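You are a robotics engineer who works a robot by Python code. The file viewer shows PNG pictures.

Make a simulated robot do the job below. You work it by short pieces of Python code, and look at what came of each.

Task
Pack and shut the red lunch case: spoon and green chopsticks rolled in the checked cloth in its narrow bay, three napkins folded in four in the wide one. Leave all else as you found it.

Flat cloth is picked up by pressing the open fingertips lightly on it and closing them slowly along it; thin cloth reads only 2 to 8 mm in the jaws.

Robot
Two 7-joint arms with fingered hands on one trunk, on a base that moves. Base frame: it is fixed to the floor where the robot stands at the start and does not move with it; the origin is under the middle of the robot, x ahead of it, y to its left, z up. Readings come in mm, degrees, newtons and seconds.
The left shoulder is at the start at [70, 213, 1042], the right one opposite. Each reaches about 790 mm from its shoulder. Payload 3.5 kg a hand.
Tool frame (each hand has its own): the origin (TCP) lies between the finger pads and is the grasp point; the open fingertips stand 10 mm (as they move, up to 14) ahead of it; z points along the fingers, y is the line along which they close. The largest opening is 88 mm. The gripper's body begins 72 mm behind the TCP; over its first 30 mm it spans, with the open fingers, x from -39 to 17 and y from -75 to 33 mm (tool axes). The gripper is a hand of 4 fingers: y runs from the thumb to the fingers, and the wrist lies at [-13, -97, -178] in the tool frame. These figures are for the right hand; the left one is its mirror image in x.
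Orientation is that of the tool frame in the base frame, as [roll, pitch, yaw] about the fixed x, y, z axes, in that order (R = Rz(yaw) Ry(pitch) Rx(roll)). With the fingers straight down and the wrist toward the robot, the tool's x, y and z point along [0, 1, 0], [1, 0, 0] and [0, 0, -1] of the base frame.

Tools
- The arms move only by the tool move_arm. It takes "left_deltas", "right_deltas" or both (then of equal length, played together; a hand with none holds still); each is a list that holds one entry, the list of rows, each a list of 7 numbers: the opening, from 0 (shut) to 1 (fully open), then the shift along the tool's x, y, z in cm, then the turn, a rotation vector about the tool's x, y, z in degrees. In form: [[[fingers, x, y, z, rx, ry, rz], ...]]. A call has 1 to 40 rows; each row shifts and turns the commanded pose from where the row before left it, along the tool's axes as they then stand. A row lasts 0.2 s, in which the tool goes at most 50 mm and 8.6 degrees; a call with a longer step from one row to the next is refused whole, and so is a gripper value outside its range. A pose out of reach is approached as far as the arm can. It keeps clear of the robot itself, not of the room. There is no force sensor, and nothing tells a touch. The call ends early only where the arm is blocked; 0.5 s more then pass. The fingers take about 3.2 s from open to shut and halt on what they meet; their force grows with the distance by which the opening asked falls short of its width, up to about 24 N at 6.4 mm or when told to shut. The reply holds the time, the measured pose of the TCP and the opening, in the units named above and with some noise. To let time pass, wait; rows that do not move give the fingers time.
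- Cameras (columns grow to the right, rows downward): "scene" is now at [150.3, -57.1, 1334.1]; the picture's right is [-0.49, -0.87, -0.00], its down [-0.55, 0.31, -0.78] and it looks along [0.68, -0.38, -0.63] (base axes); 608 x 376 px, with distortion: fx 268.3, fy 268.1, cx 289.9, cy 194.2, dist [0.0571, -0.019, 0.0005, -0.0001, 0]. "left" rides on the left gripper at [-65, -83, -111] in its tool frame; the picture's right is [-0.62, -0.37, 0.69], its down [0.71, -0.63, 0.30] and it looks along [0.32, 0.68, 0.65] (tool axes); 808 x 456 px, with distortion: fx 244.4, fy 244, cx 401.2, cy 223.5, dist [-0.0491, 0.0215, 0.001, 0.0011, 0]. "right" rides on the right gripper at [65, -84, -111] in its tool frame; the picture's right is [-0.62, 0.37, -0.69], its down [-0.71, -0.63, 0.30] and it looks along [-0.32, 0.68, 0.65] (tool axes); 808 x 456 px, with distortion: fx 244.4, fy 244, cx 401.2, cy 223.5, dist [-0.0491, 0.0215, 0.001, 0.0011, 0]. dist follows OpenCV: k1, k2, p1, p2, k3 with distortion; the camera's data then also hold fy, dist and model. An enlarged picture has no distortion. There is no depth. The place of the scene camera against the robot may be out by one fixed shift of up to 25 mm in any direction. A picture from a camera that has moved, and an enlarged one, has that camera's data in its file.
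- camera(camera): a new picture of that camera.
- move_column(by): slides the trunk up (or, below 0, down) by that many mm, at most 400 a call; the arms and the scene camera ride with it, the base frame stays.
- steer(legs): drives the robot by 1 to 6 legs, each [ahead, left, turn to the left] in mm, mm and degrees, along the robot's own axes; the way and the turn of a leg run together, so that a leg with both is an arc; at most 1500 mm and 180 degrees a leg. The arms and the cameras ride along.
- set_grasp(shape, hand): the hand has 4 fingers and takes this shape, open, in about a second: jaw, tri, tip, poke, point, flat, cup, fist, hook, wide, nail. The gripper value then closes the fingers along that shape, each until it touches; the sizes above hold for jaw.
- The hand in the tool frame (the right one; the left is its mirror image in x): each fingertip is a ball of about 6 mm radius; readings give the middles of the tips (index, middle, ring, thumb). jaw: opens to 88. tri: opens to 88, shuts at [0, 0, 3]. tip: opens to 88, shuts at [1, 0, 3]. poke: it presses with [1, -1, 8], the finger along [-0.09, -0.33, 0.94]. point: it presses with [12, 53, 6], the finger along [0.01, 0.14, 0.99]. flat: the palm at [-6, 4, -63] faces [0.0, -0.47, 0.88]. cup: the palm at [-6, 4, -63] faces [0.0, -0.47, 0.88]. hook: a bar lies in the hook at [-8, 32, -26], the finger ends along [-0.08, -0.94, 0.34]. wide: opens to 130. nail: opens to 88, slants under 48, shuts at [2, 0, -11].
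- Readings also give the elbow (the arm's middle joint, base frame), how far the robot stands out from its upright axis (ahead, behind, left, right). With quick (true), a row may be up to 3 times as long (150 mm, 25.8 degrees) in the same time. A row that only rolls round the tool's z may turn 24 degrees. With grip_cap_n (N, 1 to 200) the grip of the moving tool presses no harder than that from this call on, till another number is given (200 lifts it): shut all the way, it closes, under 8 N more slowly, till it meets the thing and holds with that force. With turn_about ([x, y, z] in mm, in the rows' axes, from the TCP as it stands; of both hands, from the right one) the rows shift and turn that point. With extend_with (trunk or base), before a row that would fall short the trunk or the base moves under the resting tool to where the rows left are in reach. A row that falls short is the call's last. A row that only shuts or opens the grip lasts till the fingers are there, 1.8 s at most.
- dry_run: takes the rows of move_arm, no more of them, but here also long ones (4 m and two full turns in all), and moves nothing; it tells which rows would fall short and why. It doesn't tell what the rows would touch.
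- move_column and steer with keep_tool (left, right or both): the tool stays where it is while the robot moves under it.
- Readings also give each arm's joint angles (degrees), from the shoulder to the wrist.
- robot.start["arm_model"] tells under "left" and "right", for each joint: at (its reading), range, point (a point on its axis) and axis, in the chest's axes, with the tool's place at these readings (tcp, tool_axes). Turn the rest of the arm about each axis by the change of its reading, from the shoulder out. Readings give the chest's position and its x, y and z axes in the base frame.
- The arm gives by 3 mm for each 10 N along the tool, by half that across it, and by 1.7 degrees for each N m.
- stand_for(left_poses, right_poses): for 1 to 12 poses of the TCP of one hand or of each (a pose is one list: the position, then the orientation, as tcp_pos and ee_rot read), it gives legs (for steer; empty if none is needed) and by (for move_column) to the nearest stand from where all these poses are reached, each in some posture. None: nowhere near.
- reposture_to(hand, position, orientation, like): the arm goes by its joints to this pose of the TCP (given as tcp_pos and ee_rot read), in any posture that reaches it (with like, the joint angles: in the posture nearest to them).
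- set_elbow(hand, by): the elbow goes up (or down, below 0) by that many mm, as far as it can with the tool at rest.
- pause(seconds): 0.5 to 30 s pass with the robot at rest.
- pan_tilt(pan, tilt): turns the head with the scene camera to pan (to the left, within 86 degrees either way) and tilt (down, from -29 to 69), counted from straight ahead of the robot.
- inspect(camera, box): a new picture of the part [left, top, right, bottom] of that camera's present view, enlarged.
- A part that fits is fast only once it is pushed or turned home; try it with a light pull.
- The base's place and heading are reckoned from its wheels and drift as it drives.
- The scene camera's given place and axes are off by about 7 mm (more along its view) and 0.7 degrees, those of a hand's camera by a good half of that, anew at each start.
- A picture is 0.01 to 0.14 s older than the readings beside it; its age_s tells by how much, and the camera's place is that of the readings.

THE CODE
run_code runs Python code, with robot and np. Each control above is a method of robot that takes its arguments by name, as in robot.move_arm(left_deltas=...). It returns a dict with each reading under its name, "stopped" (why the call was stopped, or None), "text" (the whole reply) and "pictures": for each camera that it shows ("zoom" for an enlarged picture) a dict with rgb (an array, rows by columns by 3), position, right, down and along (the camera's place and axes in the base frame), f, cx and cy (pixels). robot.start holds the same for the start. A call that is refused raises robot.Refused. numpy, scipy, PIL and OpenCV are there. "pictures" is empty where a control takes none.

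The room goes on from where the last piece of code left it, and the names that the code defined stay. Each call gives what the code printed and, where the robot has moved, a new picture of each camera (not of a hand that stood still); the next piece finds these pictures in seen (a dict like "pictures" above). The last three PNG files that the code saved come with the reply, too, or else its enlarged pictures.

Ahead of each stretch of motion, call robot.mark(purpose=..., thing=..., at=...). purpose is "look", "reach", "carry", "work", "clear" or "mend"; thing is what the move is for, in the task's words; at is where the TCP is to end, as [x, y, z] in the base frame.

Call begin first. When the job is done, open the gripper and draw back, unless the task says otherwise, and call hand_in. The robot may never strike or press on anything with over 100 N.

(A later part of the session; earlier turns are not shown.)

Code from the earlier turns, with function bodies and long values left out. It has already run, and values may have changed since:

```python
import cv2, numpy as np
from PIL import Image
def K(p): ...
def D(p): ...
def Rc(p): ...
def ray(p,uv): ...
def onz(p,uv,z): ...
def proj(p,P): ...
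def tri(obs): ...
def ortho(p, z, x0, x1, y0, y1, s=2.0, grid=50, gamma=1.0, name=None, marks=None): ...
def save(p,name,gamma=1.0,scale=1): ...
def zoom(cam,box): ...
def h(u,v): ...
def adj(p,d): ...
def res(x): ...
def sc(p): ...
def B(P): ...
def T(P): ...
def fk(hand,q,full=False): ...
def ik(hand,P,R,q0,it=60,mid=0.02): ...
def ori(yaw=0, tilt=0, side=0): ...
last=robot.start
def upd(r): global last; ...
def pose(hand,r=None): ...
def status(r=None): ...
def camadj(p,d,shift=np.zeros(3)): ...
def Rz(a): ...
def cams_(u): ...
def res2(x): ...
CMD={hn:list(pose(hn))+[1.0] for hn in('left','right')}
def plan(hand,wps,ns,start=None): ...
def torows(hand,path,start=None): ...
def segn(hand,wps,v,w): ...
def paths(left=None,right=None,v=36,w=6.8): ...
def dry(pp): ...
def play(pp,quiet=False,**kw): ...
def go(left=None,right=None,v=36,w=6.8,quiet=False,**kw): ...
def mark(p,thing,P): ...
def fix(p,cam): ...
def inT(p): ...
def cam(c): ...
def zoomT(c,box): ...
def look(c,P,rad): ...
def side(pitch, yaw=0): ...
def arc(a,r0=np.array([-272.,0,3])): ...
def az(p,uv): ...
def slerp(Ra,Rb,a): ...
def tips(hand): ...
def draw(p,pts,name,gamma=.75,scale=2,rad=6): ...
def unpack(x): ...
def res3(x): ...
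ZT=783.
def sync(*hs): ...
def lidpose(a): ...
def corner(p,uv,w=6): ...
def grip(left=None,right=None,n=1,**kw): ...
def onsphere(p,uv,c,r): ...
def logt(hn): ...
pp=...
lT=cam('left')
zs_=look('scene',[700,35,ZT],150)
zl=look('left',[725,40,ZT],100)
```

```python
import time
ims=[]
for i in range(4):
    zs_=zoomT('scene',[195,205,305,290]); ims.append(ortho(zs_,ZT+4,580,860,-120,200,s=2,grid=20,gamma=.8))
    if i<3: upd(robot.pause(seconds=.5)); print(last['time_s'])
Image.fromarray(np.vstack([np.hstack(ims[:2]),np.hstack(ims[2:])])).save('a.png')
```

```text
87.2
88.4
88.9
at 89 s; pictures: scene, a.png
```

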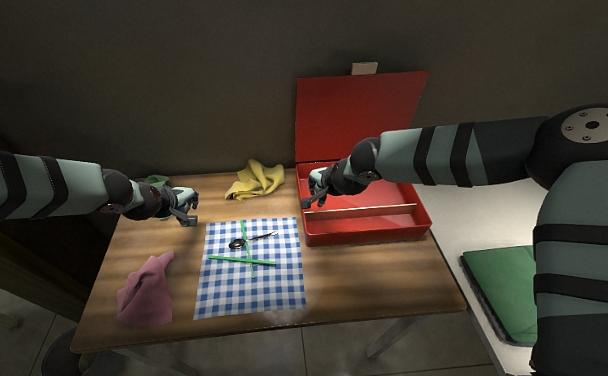

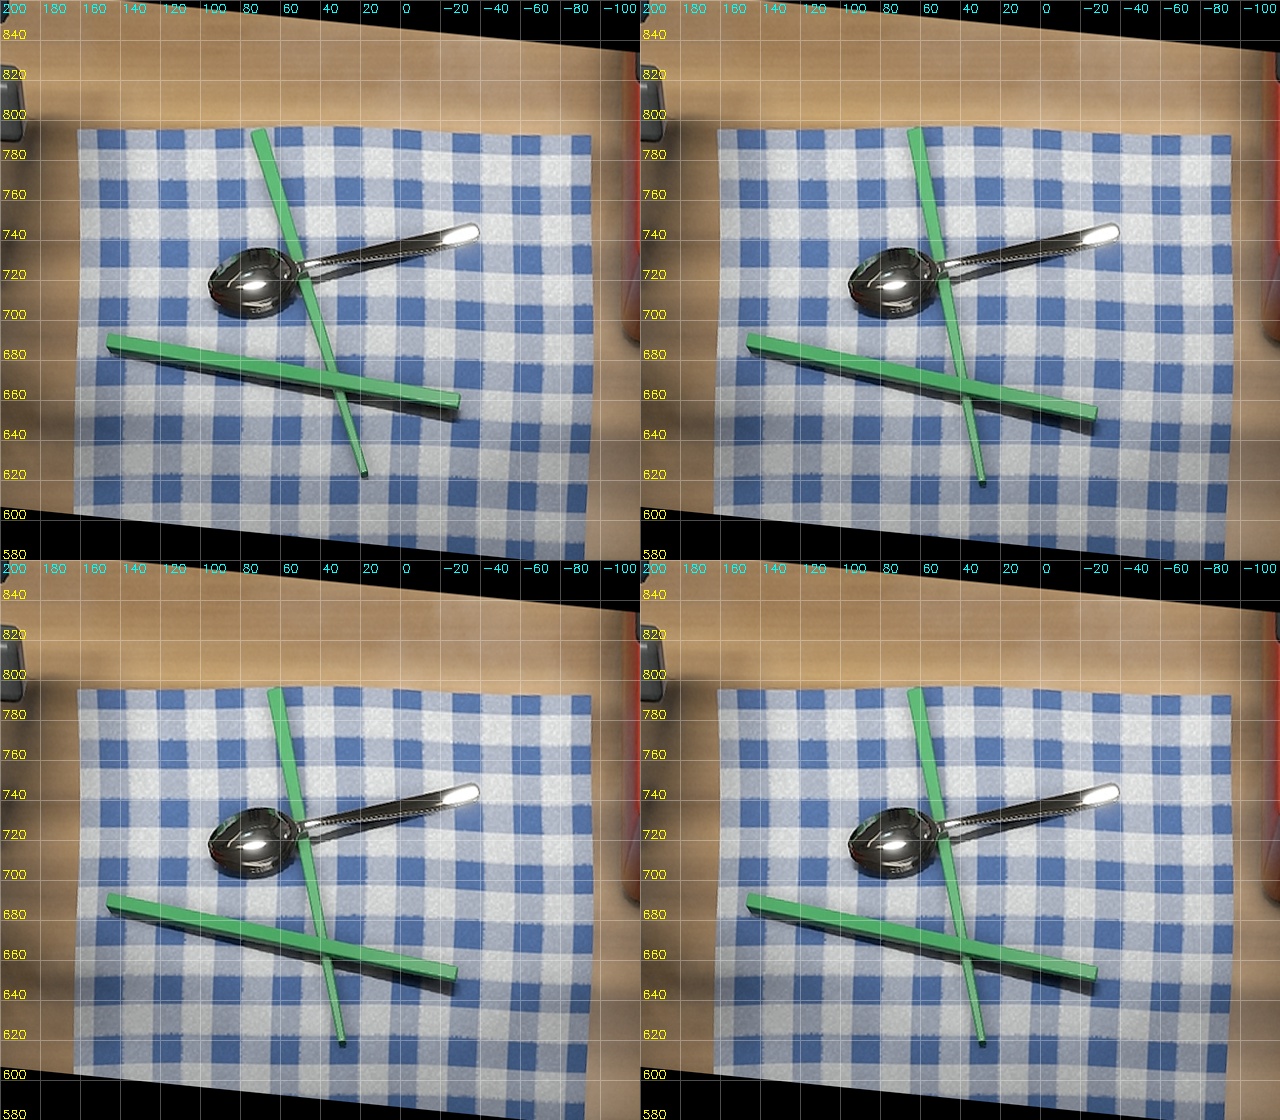

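```python
sync('left')
mark('mend','green chopstick under the spoon',[776,58,779])
pp=paths(left=[([774,110,850],ori(-45),.22),([775,59,812],ori(-79),.2,24)]); dry(pp); play(pp)
zl=look('left',[730,45,ZT],90); ortho(zl,782.3+6,620,830,-70,170,s=4,grid=20,gamma=.8,name='b.png',marks=tips('left')[[0,3]])
```

```text
10 rows: every row is in reach
left fingertips at the last pose, as now bent (base frame): [[763.0, -153.0, 822.0], [773.0, -132.0, 852.0], [787.0, -130.0, 859.0], [766.0, -115.0, 824.0]]
left at [775.2  58.3 811.7] err [ 0.2 -0.7 -0.3] 0.0 deg w 18.7
at 91 s; pictures: scene, left, b.png
```

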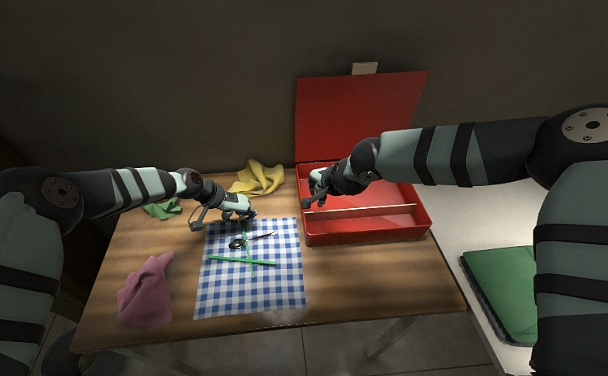

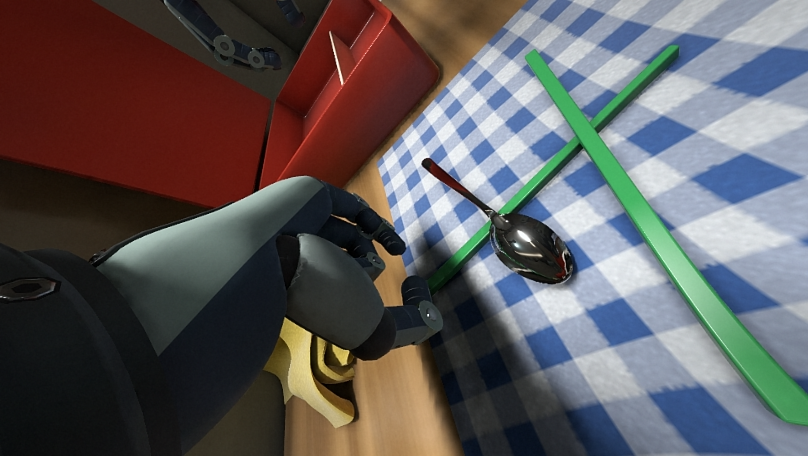

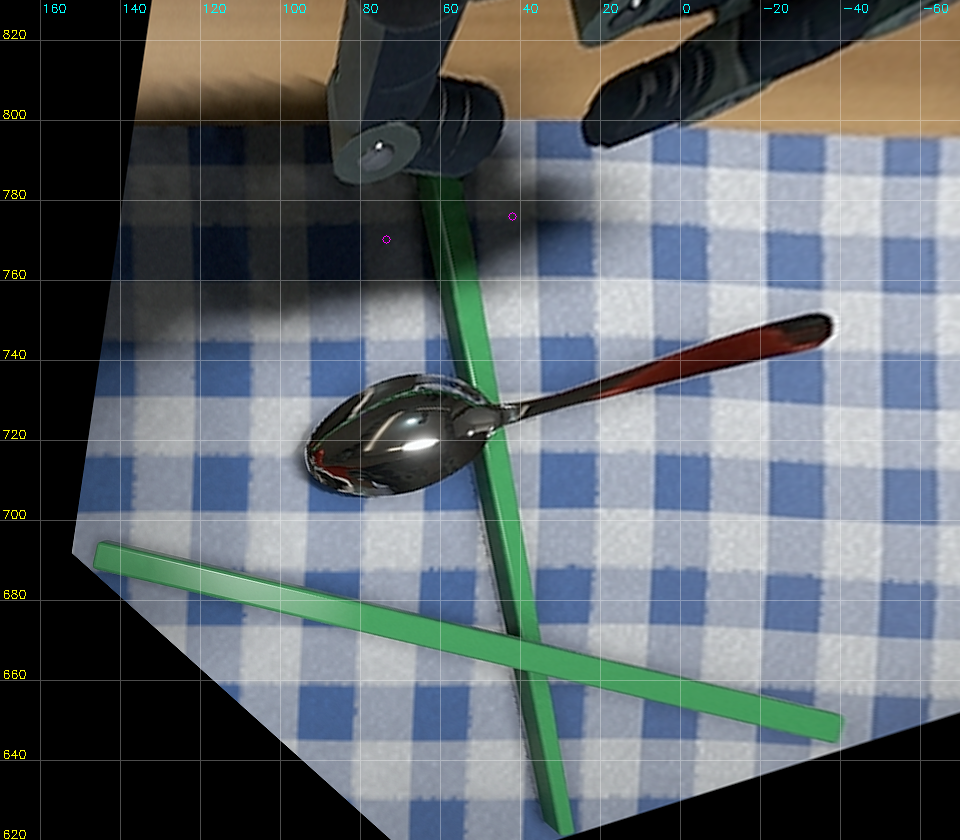

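```python
sync('left')
go(left=[([770,56,778.6],ori(-79),.2,11)])
grip(left=0,grip_cap_n=7); print(last['left_fingertips'])
go(left=[([800,62,780],ori(-79),None,12),([832,76,781],ori(-75),None,14),([852,135,783],ori(-56),None,18),([858,160,790],ori(-50),None,16)]); print(last['left_fingertips'])
zs_=zoomT('scene',[175,180,305,290]); ortho(zs_,ZT+4,580,900,-120,220,s=2.5,grid=20,gamma=.8,name='a.png')
```

```text
left at [770.6  56.2 778.4] err [ 0.6  0.2 -0.2] 0.1 deg w 18.7
left at [770.7  56.2 778.4] err [ 0.7  0.2 -0.2] 0.2 deg w 2.3
[[-3.4, 4.8, -10.1], [6.9, -3.1, -42.6], [20.5, -5.7, -48.6], [-1.8, -11.5, -10.3]]
left at [858.8 160.4 789.7] err [ 0.8  0.4 -0.3] 0.2 deg w 2.3
[[-3.4, 4.8, -10.1], [6.3, -2.1, -49.6], [21.1, -3.7, -54.9], [-1.8, -11.5, -10.3]]
at 97 s; pictures: scene, left, a.png
```

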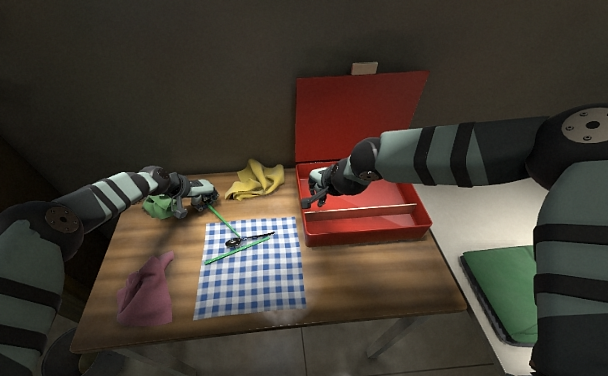

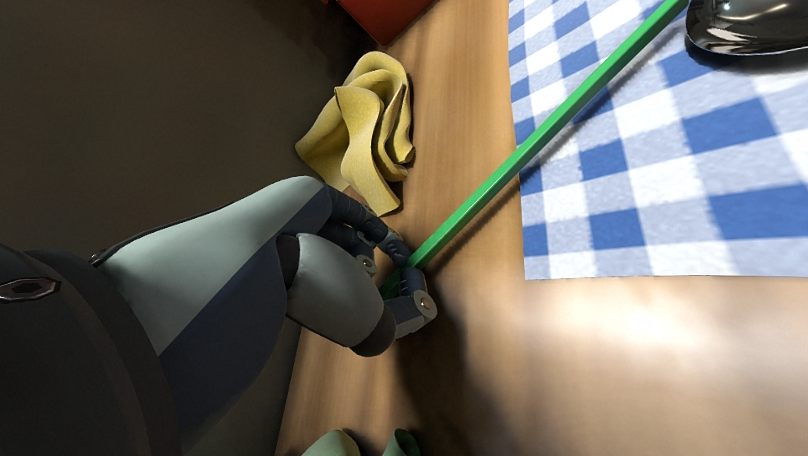

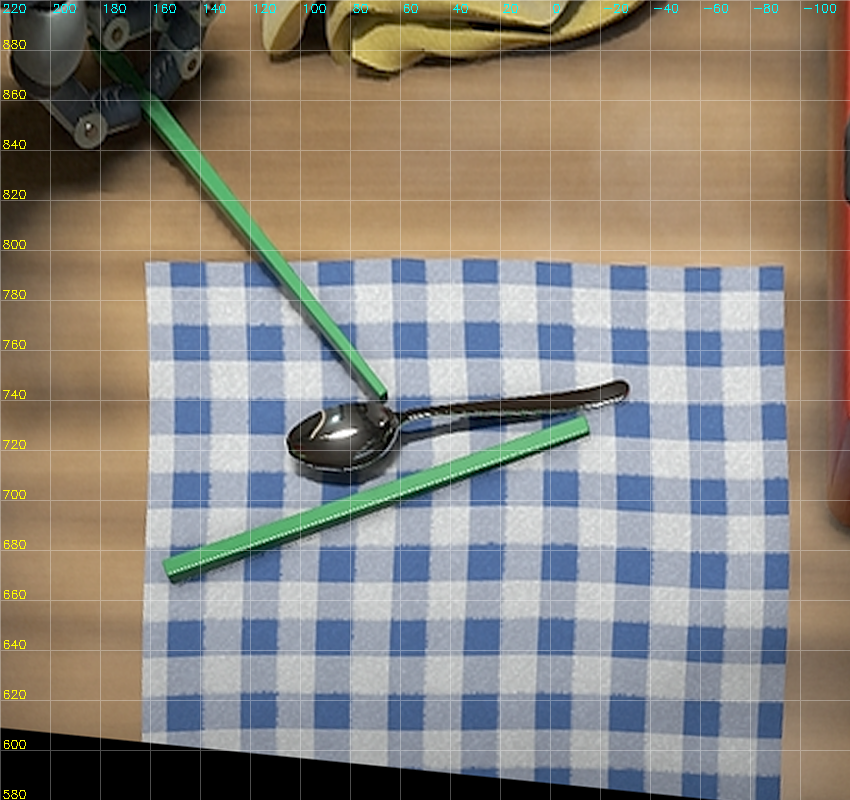

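```python
mark('mend','green chopstick',[749,108,779])
go(left=[([846,150,792],ori(-26),None,16),([785,116,786],ori(0),None,22),([762,110,779.5],ori(1),None,14),([749,109,779],ori(1.5),None,7)])
zs_=zoomT('scene',[175,180,305,290]); ortho(zs_,ZT+4,580,900,-120,220,s=2.5,grid=20,gamma=.8,name='a.png')
zl=look('left',[725,40,ZT],110); ortho(zl,782.3+5,620,830,-100,180,s=3,grid=20,gamma=.8,name='b.png',marks=tips('left')[[0,3]])
```

```text
left at [749.2 109.5 778.9] err [ 0.2  0.5 -0.1] 0.3 deg w 2.0
at 100 s; pictures: scene, left, a.png, b.png
```

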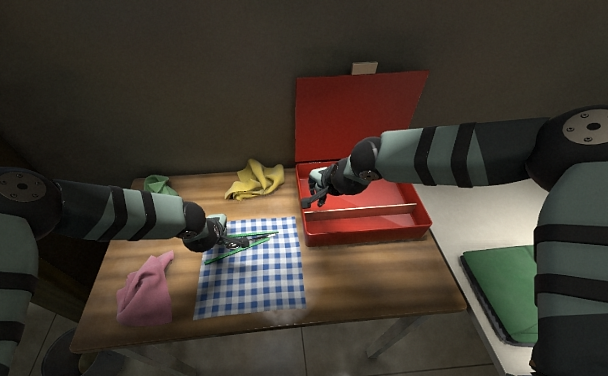

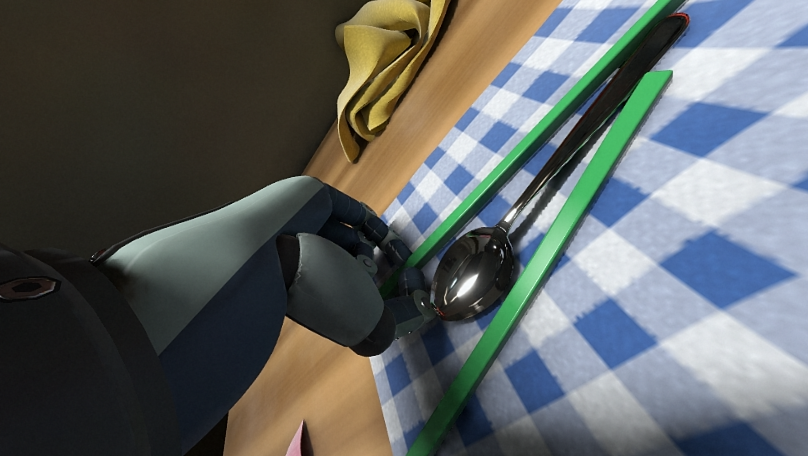

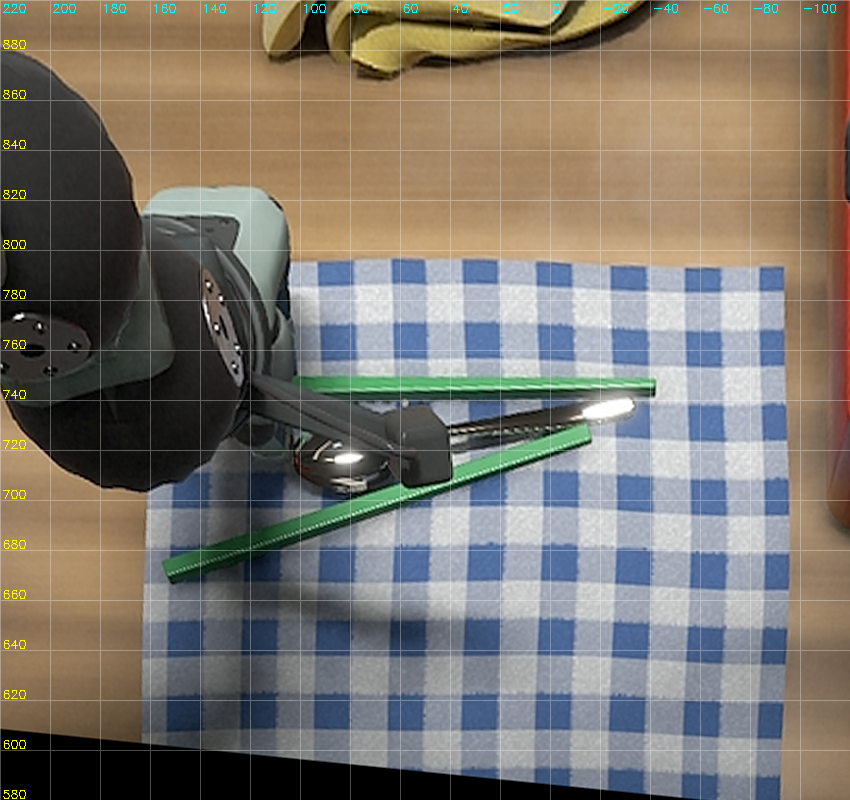

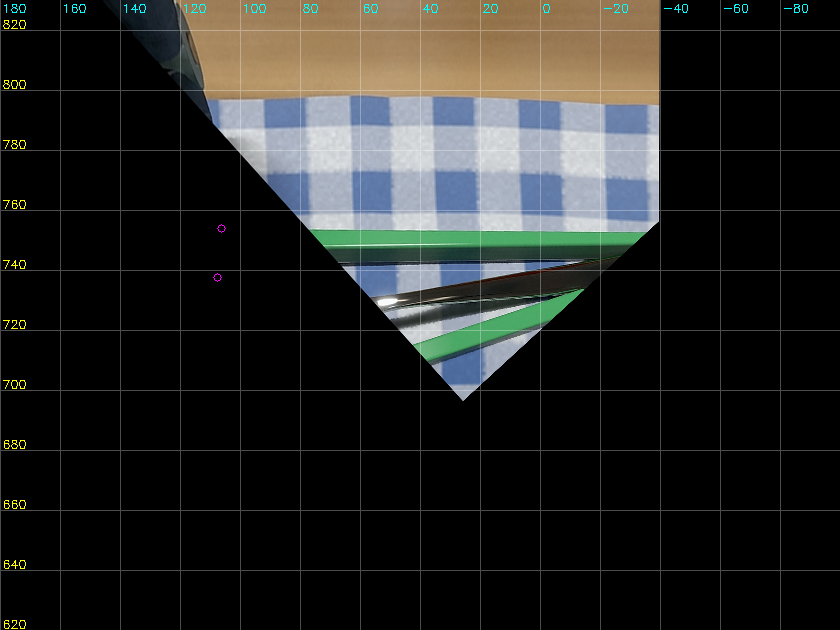

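```python
mark('mend','second green chopstick',[681,134,779])
go(left=[([750.5,109,779],None,.13,None,2),([750,110,800],None,.15,11),([715,125,812],ori(10),.2,22),([682,134,803],ori(18),.2,18)])
zl=zoomT('left',[330,20,720,456]); ortho(zl,782.3+6,620,830,-100,180,s=3,grid=20,gamma=.8,name='b.png',marks=tips('left')[[0,3]])
```

```text
left at [682.  134.4 803.8] err [0.  0.4 0.8] 0.3 deg w 17.6
at 103 s; pictures: scene, left, b.png
```

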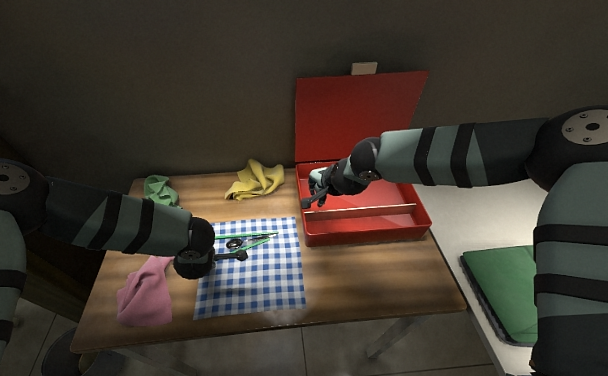

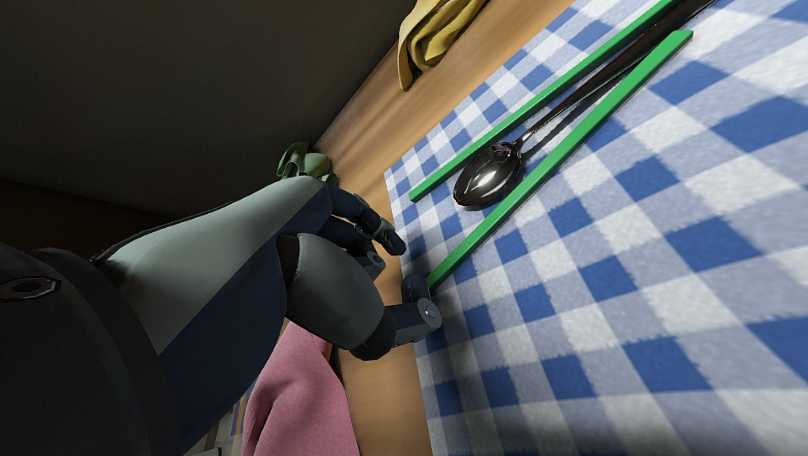

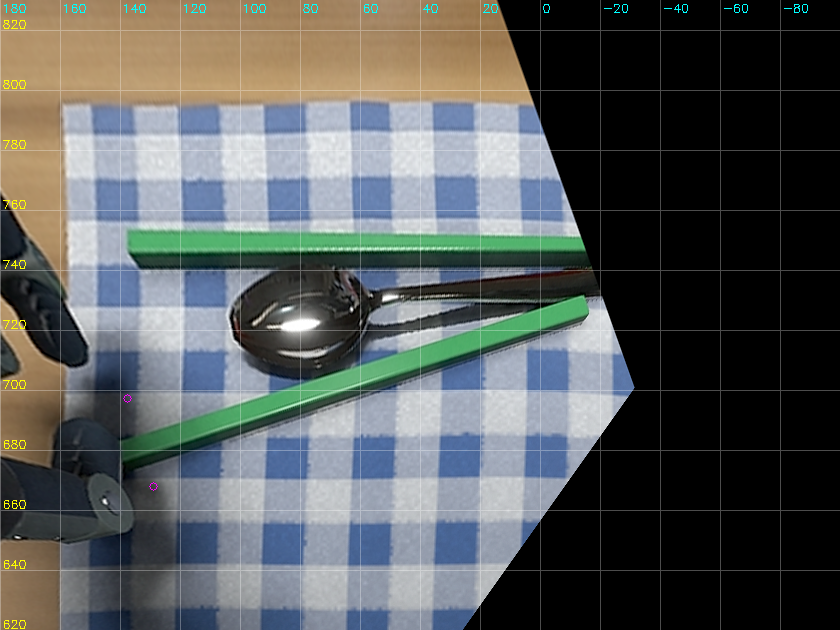

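```python
sync('left')
go(left=[([682,135.5,778.8],ori(17.5),.2,9)])
grip(left=0,grip_cap_n=7); print(last['left_fingertips'])
go(left=[([686,126,779.5],ori(5),None,7),([702,113,779],ori(1.5),None,8)])
zl=zoomT('left',[330,0,720,456]); ortho(zl,782.3+6,620,830,-100,180,s=3,grid=20,gamma=.8,name='b.png',marks=tips('left')[[0,3]])
zs_=zoomT('scene',[175,180,305,290]); ortho(zs_,ZT+4,580,900,-120,220,s=2.5,grid=20,gamma=.8,name='a.png')
```

```text
left at [681.9 135.2 777.9] err [-0.1 -0.3 -0.9] 0.3 deg w 17.6
left at [682.  136.  777.8] err [ 0.   0.5 -1. ] 0.2 deg w 3.1
[[-3.1, 5.4, -10.0], [7.0, -2.7, -44.0], [21.5, -5.8, -50.0], [-1.5, -10.2, -11.4]]
left at [702.4 113.3 778.1] err [ 0.4  0.3 -0.9] 0.3 deg w 2.7
at 107 s; pictures: scene, left, b.png, a.png
```

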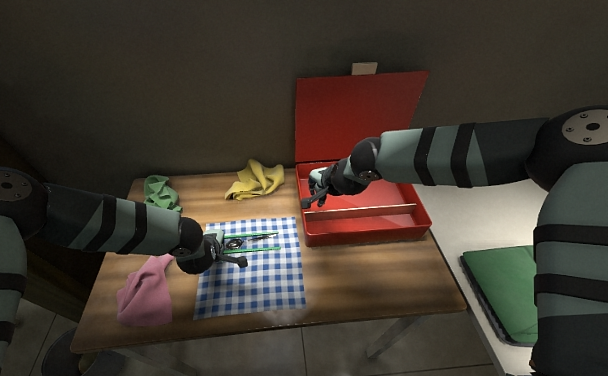

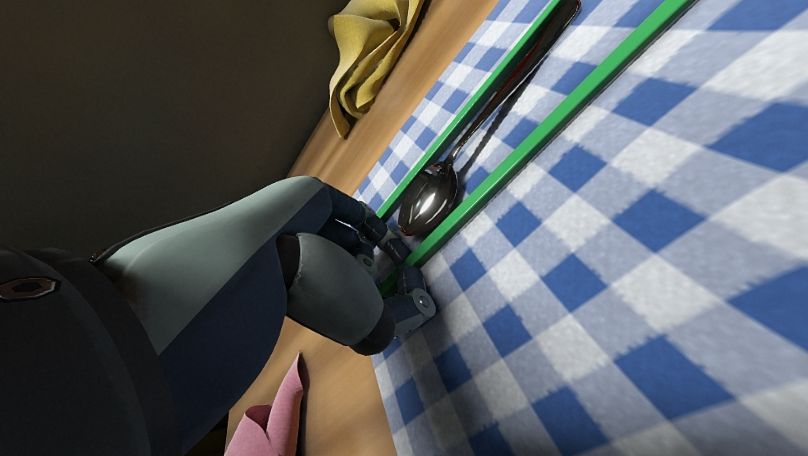

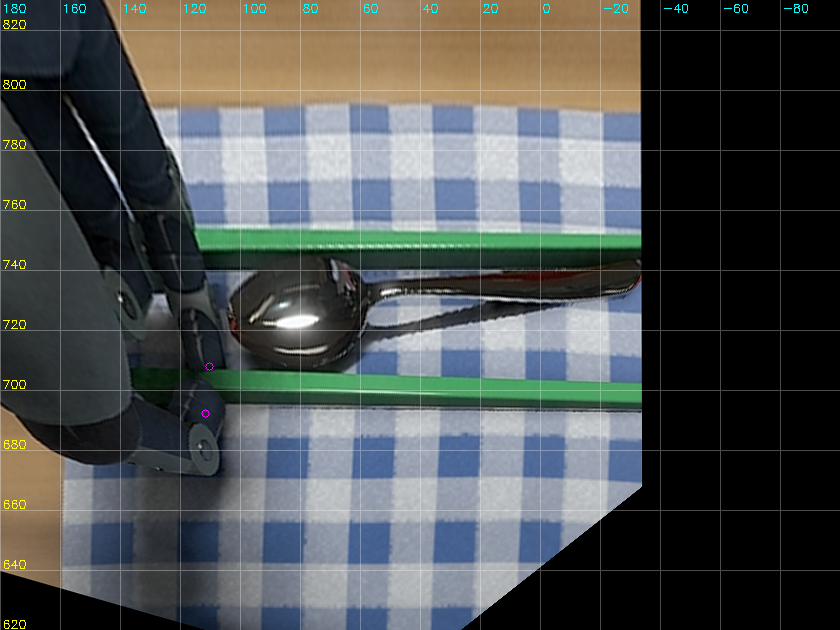

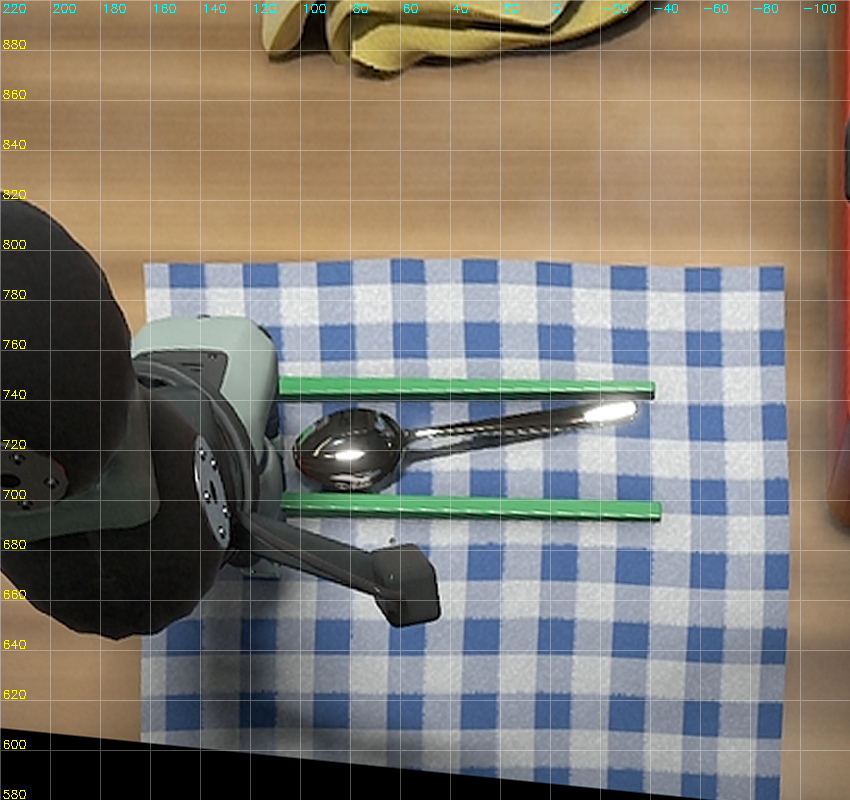

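```python
mark('clear','second green chopstick',[740,130,840])
go(left=[([701,113,779],None,.13,None,2),([702,115,803],None,.15,12),([740,128,845],ori(-10),.3,26)])
upd(robot.set_grasp(shape='jaw',hand='left')); sync(); CMD['left'][2]=1.
mark('reach','far edge of the checked cloth',[778,112,790])
RL,RR=ori(-20),ori(20)
pp=paths(left=[([765,118,835],ori(-16),.6,20,3),([778,113,812],RL,.3,14,3)], right=[([768,-80,880],ori(17),.3,30),([770,-22,806],RR,.3,26)])
dry(pp); play(pp,grip_cap_n=200); logt('left'); logt('right')
zl=look('left',[760,70,ZT],90); a=ortho(zl,782.3,660,840,-110,190,s=3,grid=20,gamma=.8,marks=tips('left'))
zr=look('right',[760,10,ZT],90); b=ortho(zr,776.5,660,840,-110,190,s=3,grid=20,gamma=.8,marks=tips('right'))
Image.fromarray(np.vstack([a,b])).save('a.png')
```

```text
left at [740.2 127.5 845.1] err [ 0.2 -0.5  0.1] 0.3 deg w 26.9
7 rows: every row is in reach
left fingertips at the last pose, as now bent (base frame): [[820.0, -114.0, 810.0], [829.0, -103.0, 809.0], [837.0, -91.0, 812.0], [741.0, -54.0, 811.0]]
right fingertips at the last pose, as now bent (base frame): [[758.0, -205.0, 803.0], [759.0, -219.0, 803.0], [761.0, -233.0, 806.0], [720.0, -214.0, 803.0]]
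left at [778.4 113.7 811.8] err [ 0.4  0.7 -0.2] 0.2 deg w 26.9
right at [769.  -23.1 805.6] err [-1.  -1.1 -0.4] 0.4 deg w 24.6
left 26.9 [[-5.3, 18.7, 2.9], [8.6, 18.8, 3.2], [23.0, 19.3, 0.0], [0.7, -20.2, 2.1]]
right 24.6 [[4.7, 18.9, 2.7], [-8.9, 18.9, 3.6], [-23.5, 18.5, 0.1], [0.2, -20.4, 2.8]]
at 113 s; pictures: scene, right, left, a.png
```

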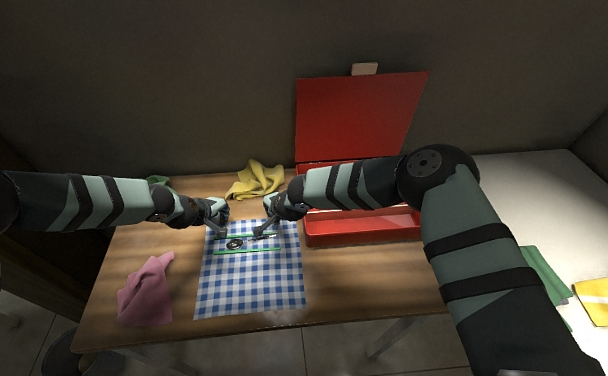

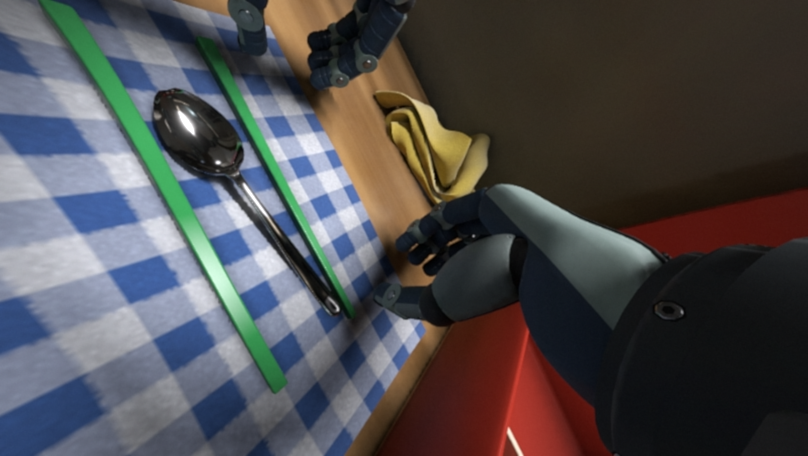

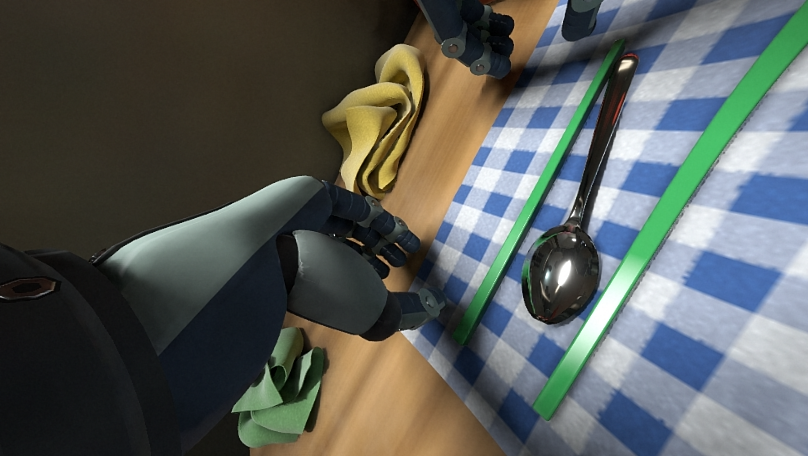

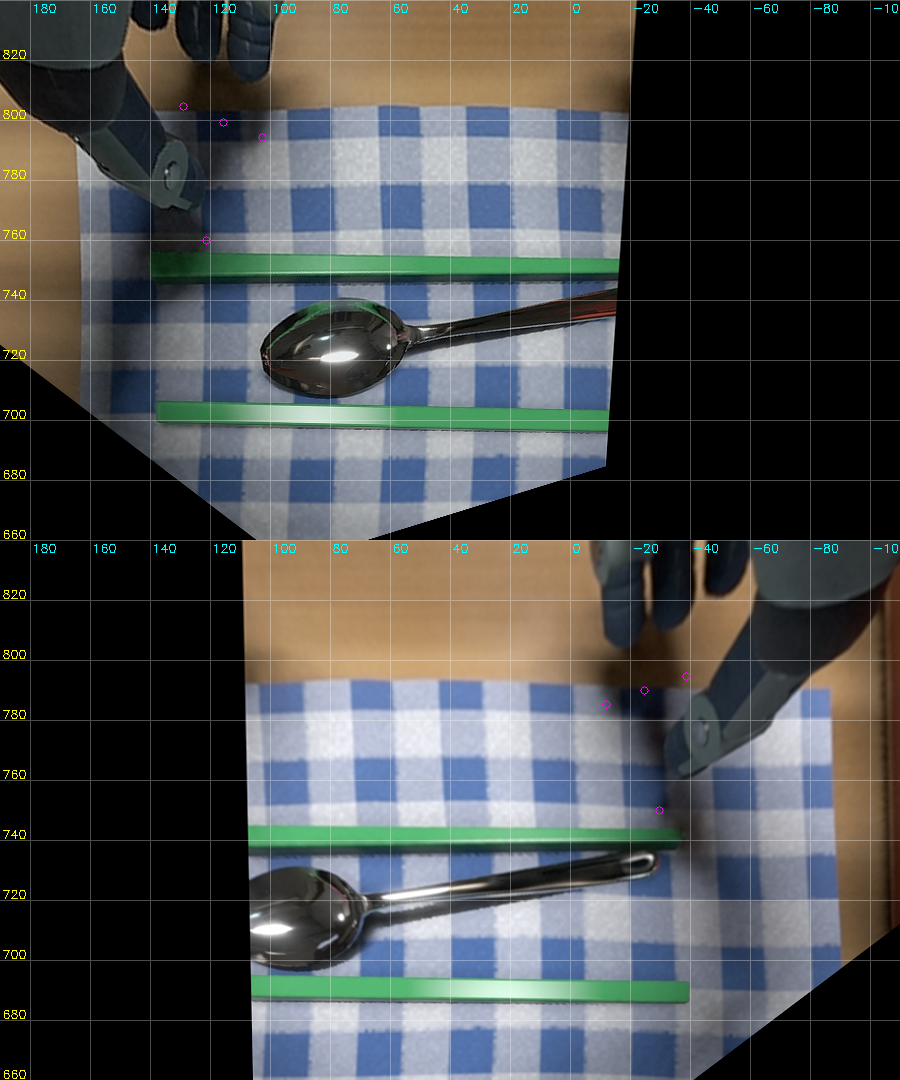

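```python
sync()
go(left=[([783,113,798],RL,.3,10),([783,113,790],RL,.3,5)],right=[([771.5,-23,792],RR,.3,10),([771.5,-23,784.3],RR,.3,5)])
logt('left'); logt('right'); print(tips('left'),tips('right'))
```

```text
left at [782.9 112.7 791.9] err [-0.1 -0.3  1.9] 0.3 deg w 27.3
right at [772.  -22.6 786.9] err [0.5 0.4 2.6] 0.2 deg w 25.4
left 27.3 [[-4.9, 17.5, 3.1], [8.6, 18.8, 3.2], [23.0, 19.3, 0.0], [0.7, -20.2, 2.1]]
right 25.4 [[4.7, 18.9, 2.7], [-8.9, 18.9, 3.6], [-23.5, 18.5, 0.1], [0.2, -20.4, 2.8]]
[[797.6 102.  788.8]
 [803.6 114.2 788.7]
 [809.  127.5 792. ]
 [764.2 120.3 789.8]] [[788.2 -11.8 784.2]
 [792.8 -24.6 783.3]
 [797.4 -38.5 786.8]
 [752.7 -29.3 784.1]]
at 114 s; pictures: scene, right, left
```

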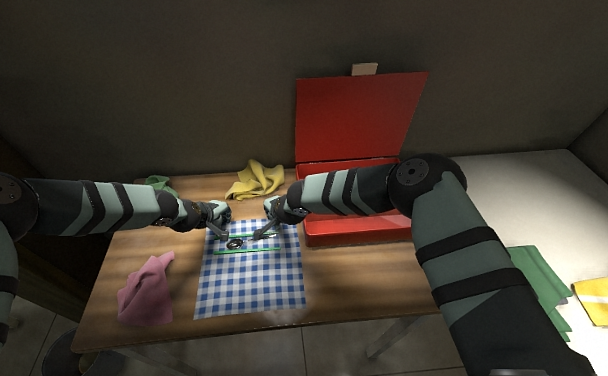

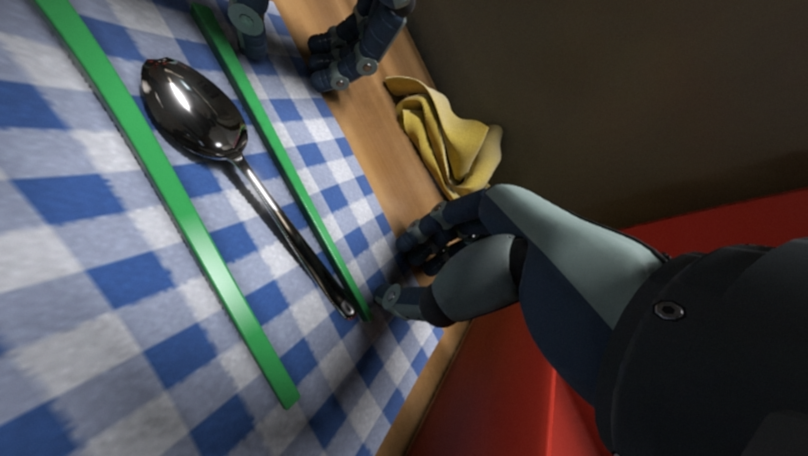

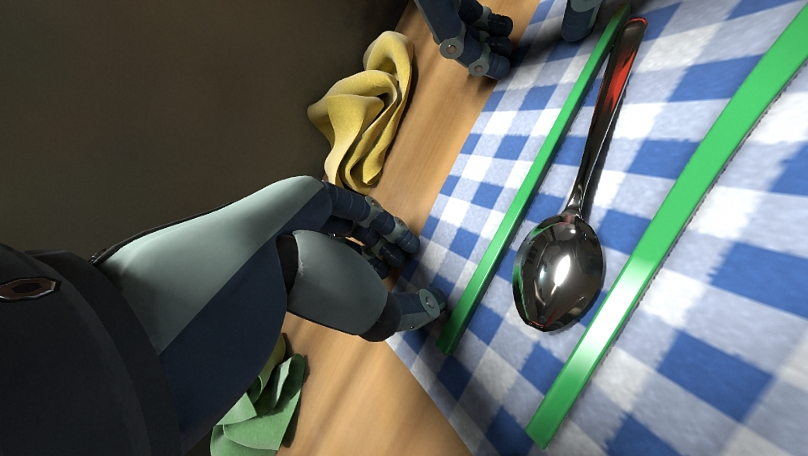

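```python
PL=CMD['left'][0]-RL[:,1]*10; PR=CMD['right'][0]-RR[:,1]*10+[0,0,.5]
go(left=[(PL,None,0,None,6)],right=[(PR,None,0,None,6)]); logt('left'); logt('right')
mark('work','checked cloth folded over the cutlery',[690,113,800])
go(left=[(PL+[-6,0,22],None,0,8)],right=[(PR+[-6,0,22],None,0,8)]); logt('left'); logt('right')
z=zoomT('left',[330,0,680,400]); save(z,'a.png',gamma=.7)
z=zoomT('right',[150,0,520,400]); save(z,'b.png',gamma=.7)
```

```text
left at [774.7 115.2 792.8] err [ 1.1 -1.2  2.8] 0.4 deg w 0.0
right at [762.5 -25.4 786.4] err [0.4 1.1 1.6] 0.2 deg w 3.5
left 0.0 [[-6.5, 5.4, 3.9], [8.8, 4.6, 3.2], [22.3, 1.9, 0.2], [0.2, -6.6, 2.7]]
right 3.5 [[4.4, 8.2, 3.7], [-9.0, 6.9, 2.1], [-23.5, 4.6, -1.0], [0.3, 2.9, -2.2]]
left at [767.6 116.1 812.3] err [ 0.  -0.3  0.3] 0.3 deg w 0.0
right at [756.  -26.1 807.4] err [-0.1  0.3  0.6] 0.3 deg w 0.0
left 0.0 [[-6.1, 4.9, 2.6], [9.0, 3.3, 3.7], [23.2, -2.0, -0.4], [-0.2, -3.4, 2.5]]
right 0.0 [[5.7, 1.7, 2.8], [-9.2, -1.9, 3.5], [-22.9, -0.9, -0.1], [-1.3, 5.6, 0.7]]
at 119 s; pictures: scene, right, left, a.png, b.png
```

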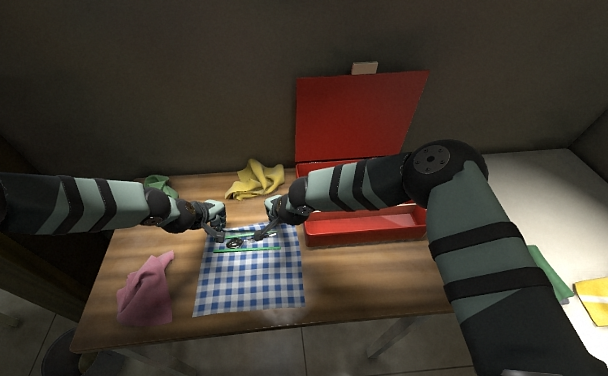

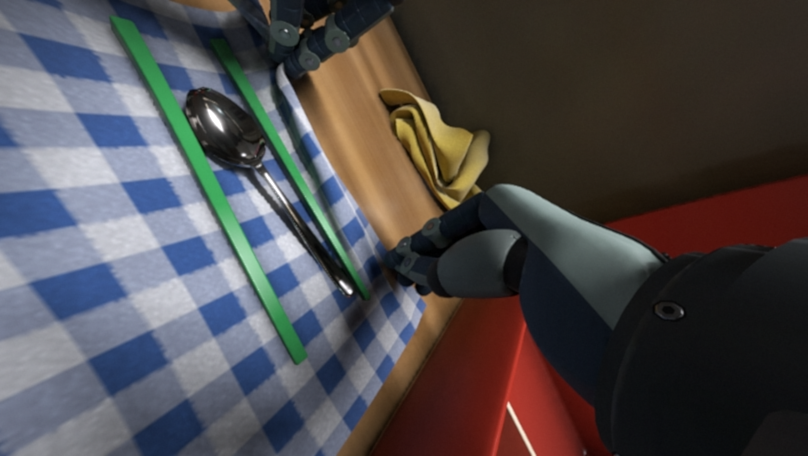

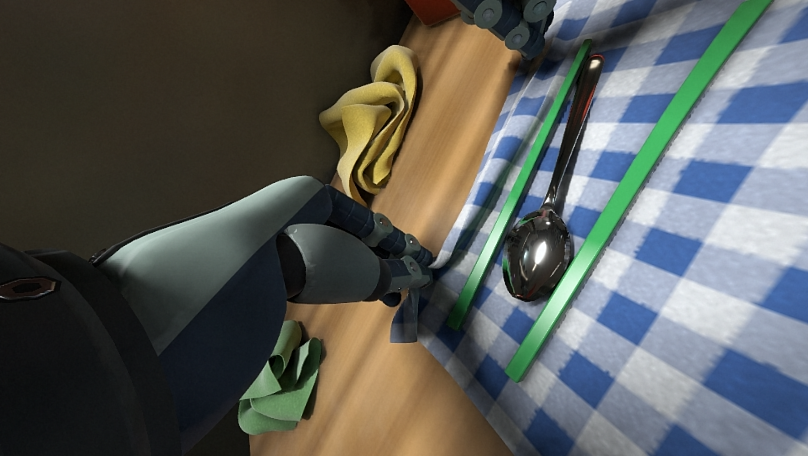

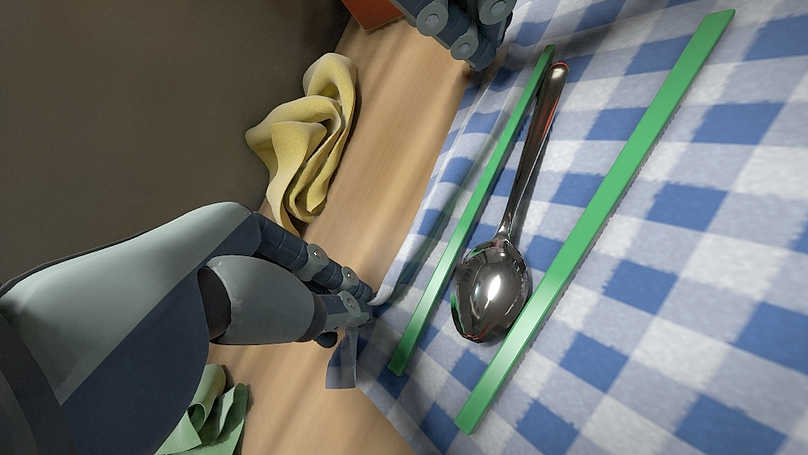

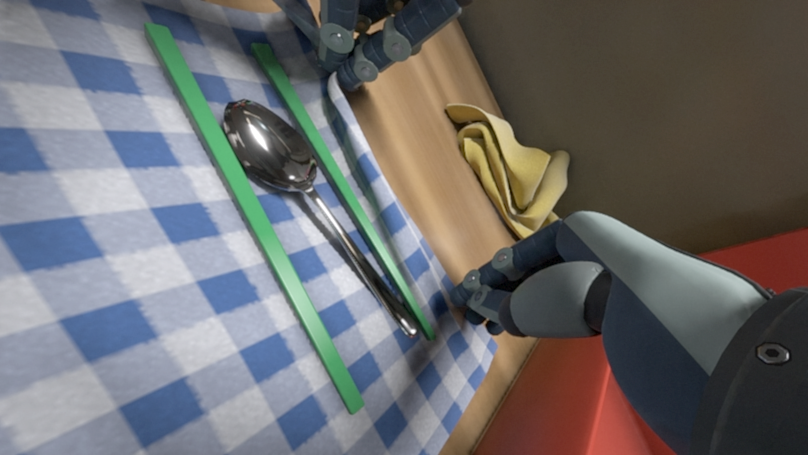

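```python
zr=look('right',[750,0,ZT],100); b=ortho(zr,776.5,660,840,-110,190,s=4,grid=20,gamma=.8,marks=tips('right'),name='a.png')
z=zoomT('right',[330,200,480,380]); save(z,'b.png',gamma=.6)
z=zoomT('left',[340,200,480,370]); save(z,'c.png',gamma=.5)
```

```text
at 123 s; pictures: a.png, b.png, c.png
```

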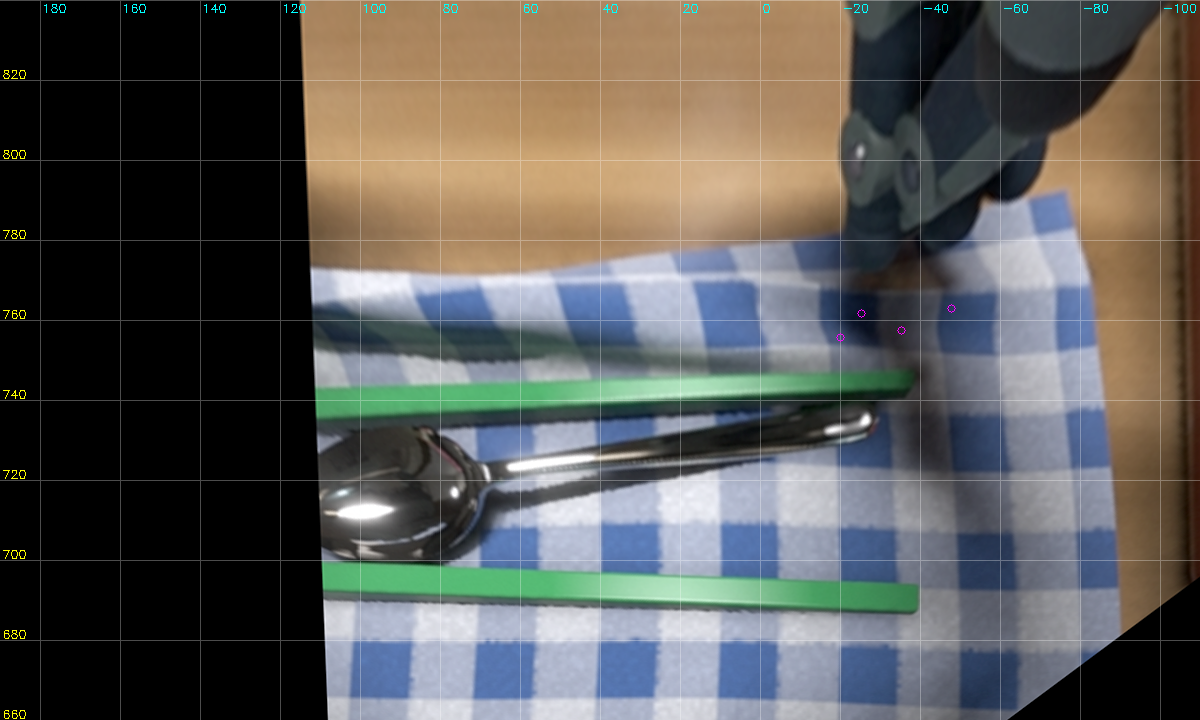

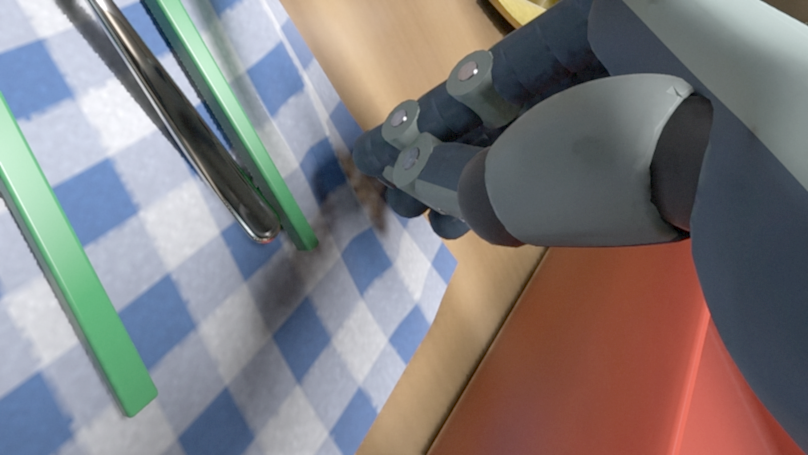

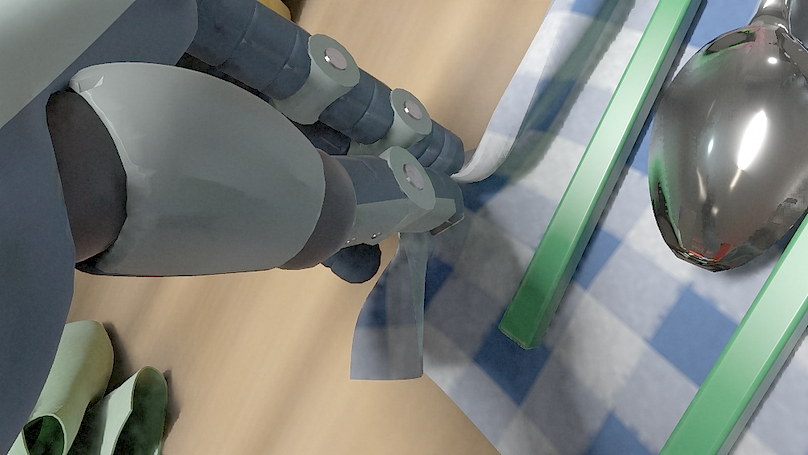

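```python
sync('right'); RR=ori(12)
mark('mend','far edge of the checked cloth',[766,-50,786])
go(right=[([762,-42,805],RR,.3,10,4),([765,-51,793],RR,.3,8),([765,-51,785.6],RR,.3,4)]); logt('right'); print(tips('right'))
go(right=[([766,-51,785.6],None,0,None,6)],grip_cap_n=10); logt('right')
z=zoomT('right',[330,200,480,380]); save(z,'b.png',gamma=.6)
go(right=[([760,-50,805],None,0,8)]); logt('right')
z=zoomT('right',[280,150,520,400]); save(z,'c.png',gamma=.6)
```

```text
right at [765.2 -50.8 786.4] err [0.2 0.2 0.8] 0.3 deg w 26.5
right 26.5 [[5.5, 19.3, 2.7], [-9.3, 18.7, 3.1], [-23.7, 20.3, 0.2], [-0.3, -20.0, 2.6]]
[[782.8 -41.3 783.7]
 [785.4 -55.9 783.2]
 [790.  -69.7 786.1]
 [745.7 -55.3 783.8]]
right at [765.9 -51.  785.4] err [-0.1  0.  -0.2] 0.3 deg w 9.4
right 9.4 [[4.9, 8.4, 2.3], [-9.1, 8.0, 2.9], [-23.5, 6.6, -0.4], [1.1, -3.4, -0.2]]
right at [760.2 -49.7 804.2] err [ 0.2  0.3 -0.8] 0.3 deg w 7.0
right 7.0 [[4.7, 8.0, 2.6], [-9.4, 7.0, 1.7], [-23.4, 4.0, 0.2], [1.1, -3.4, -0.2]]
at 129 s; pictures: scene, right, b.png, c.png
```

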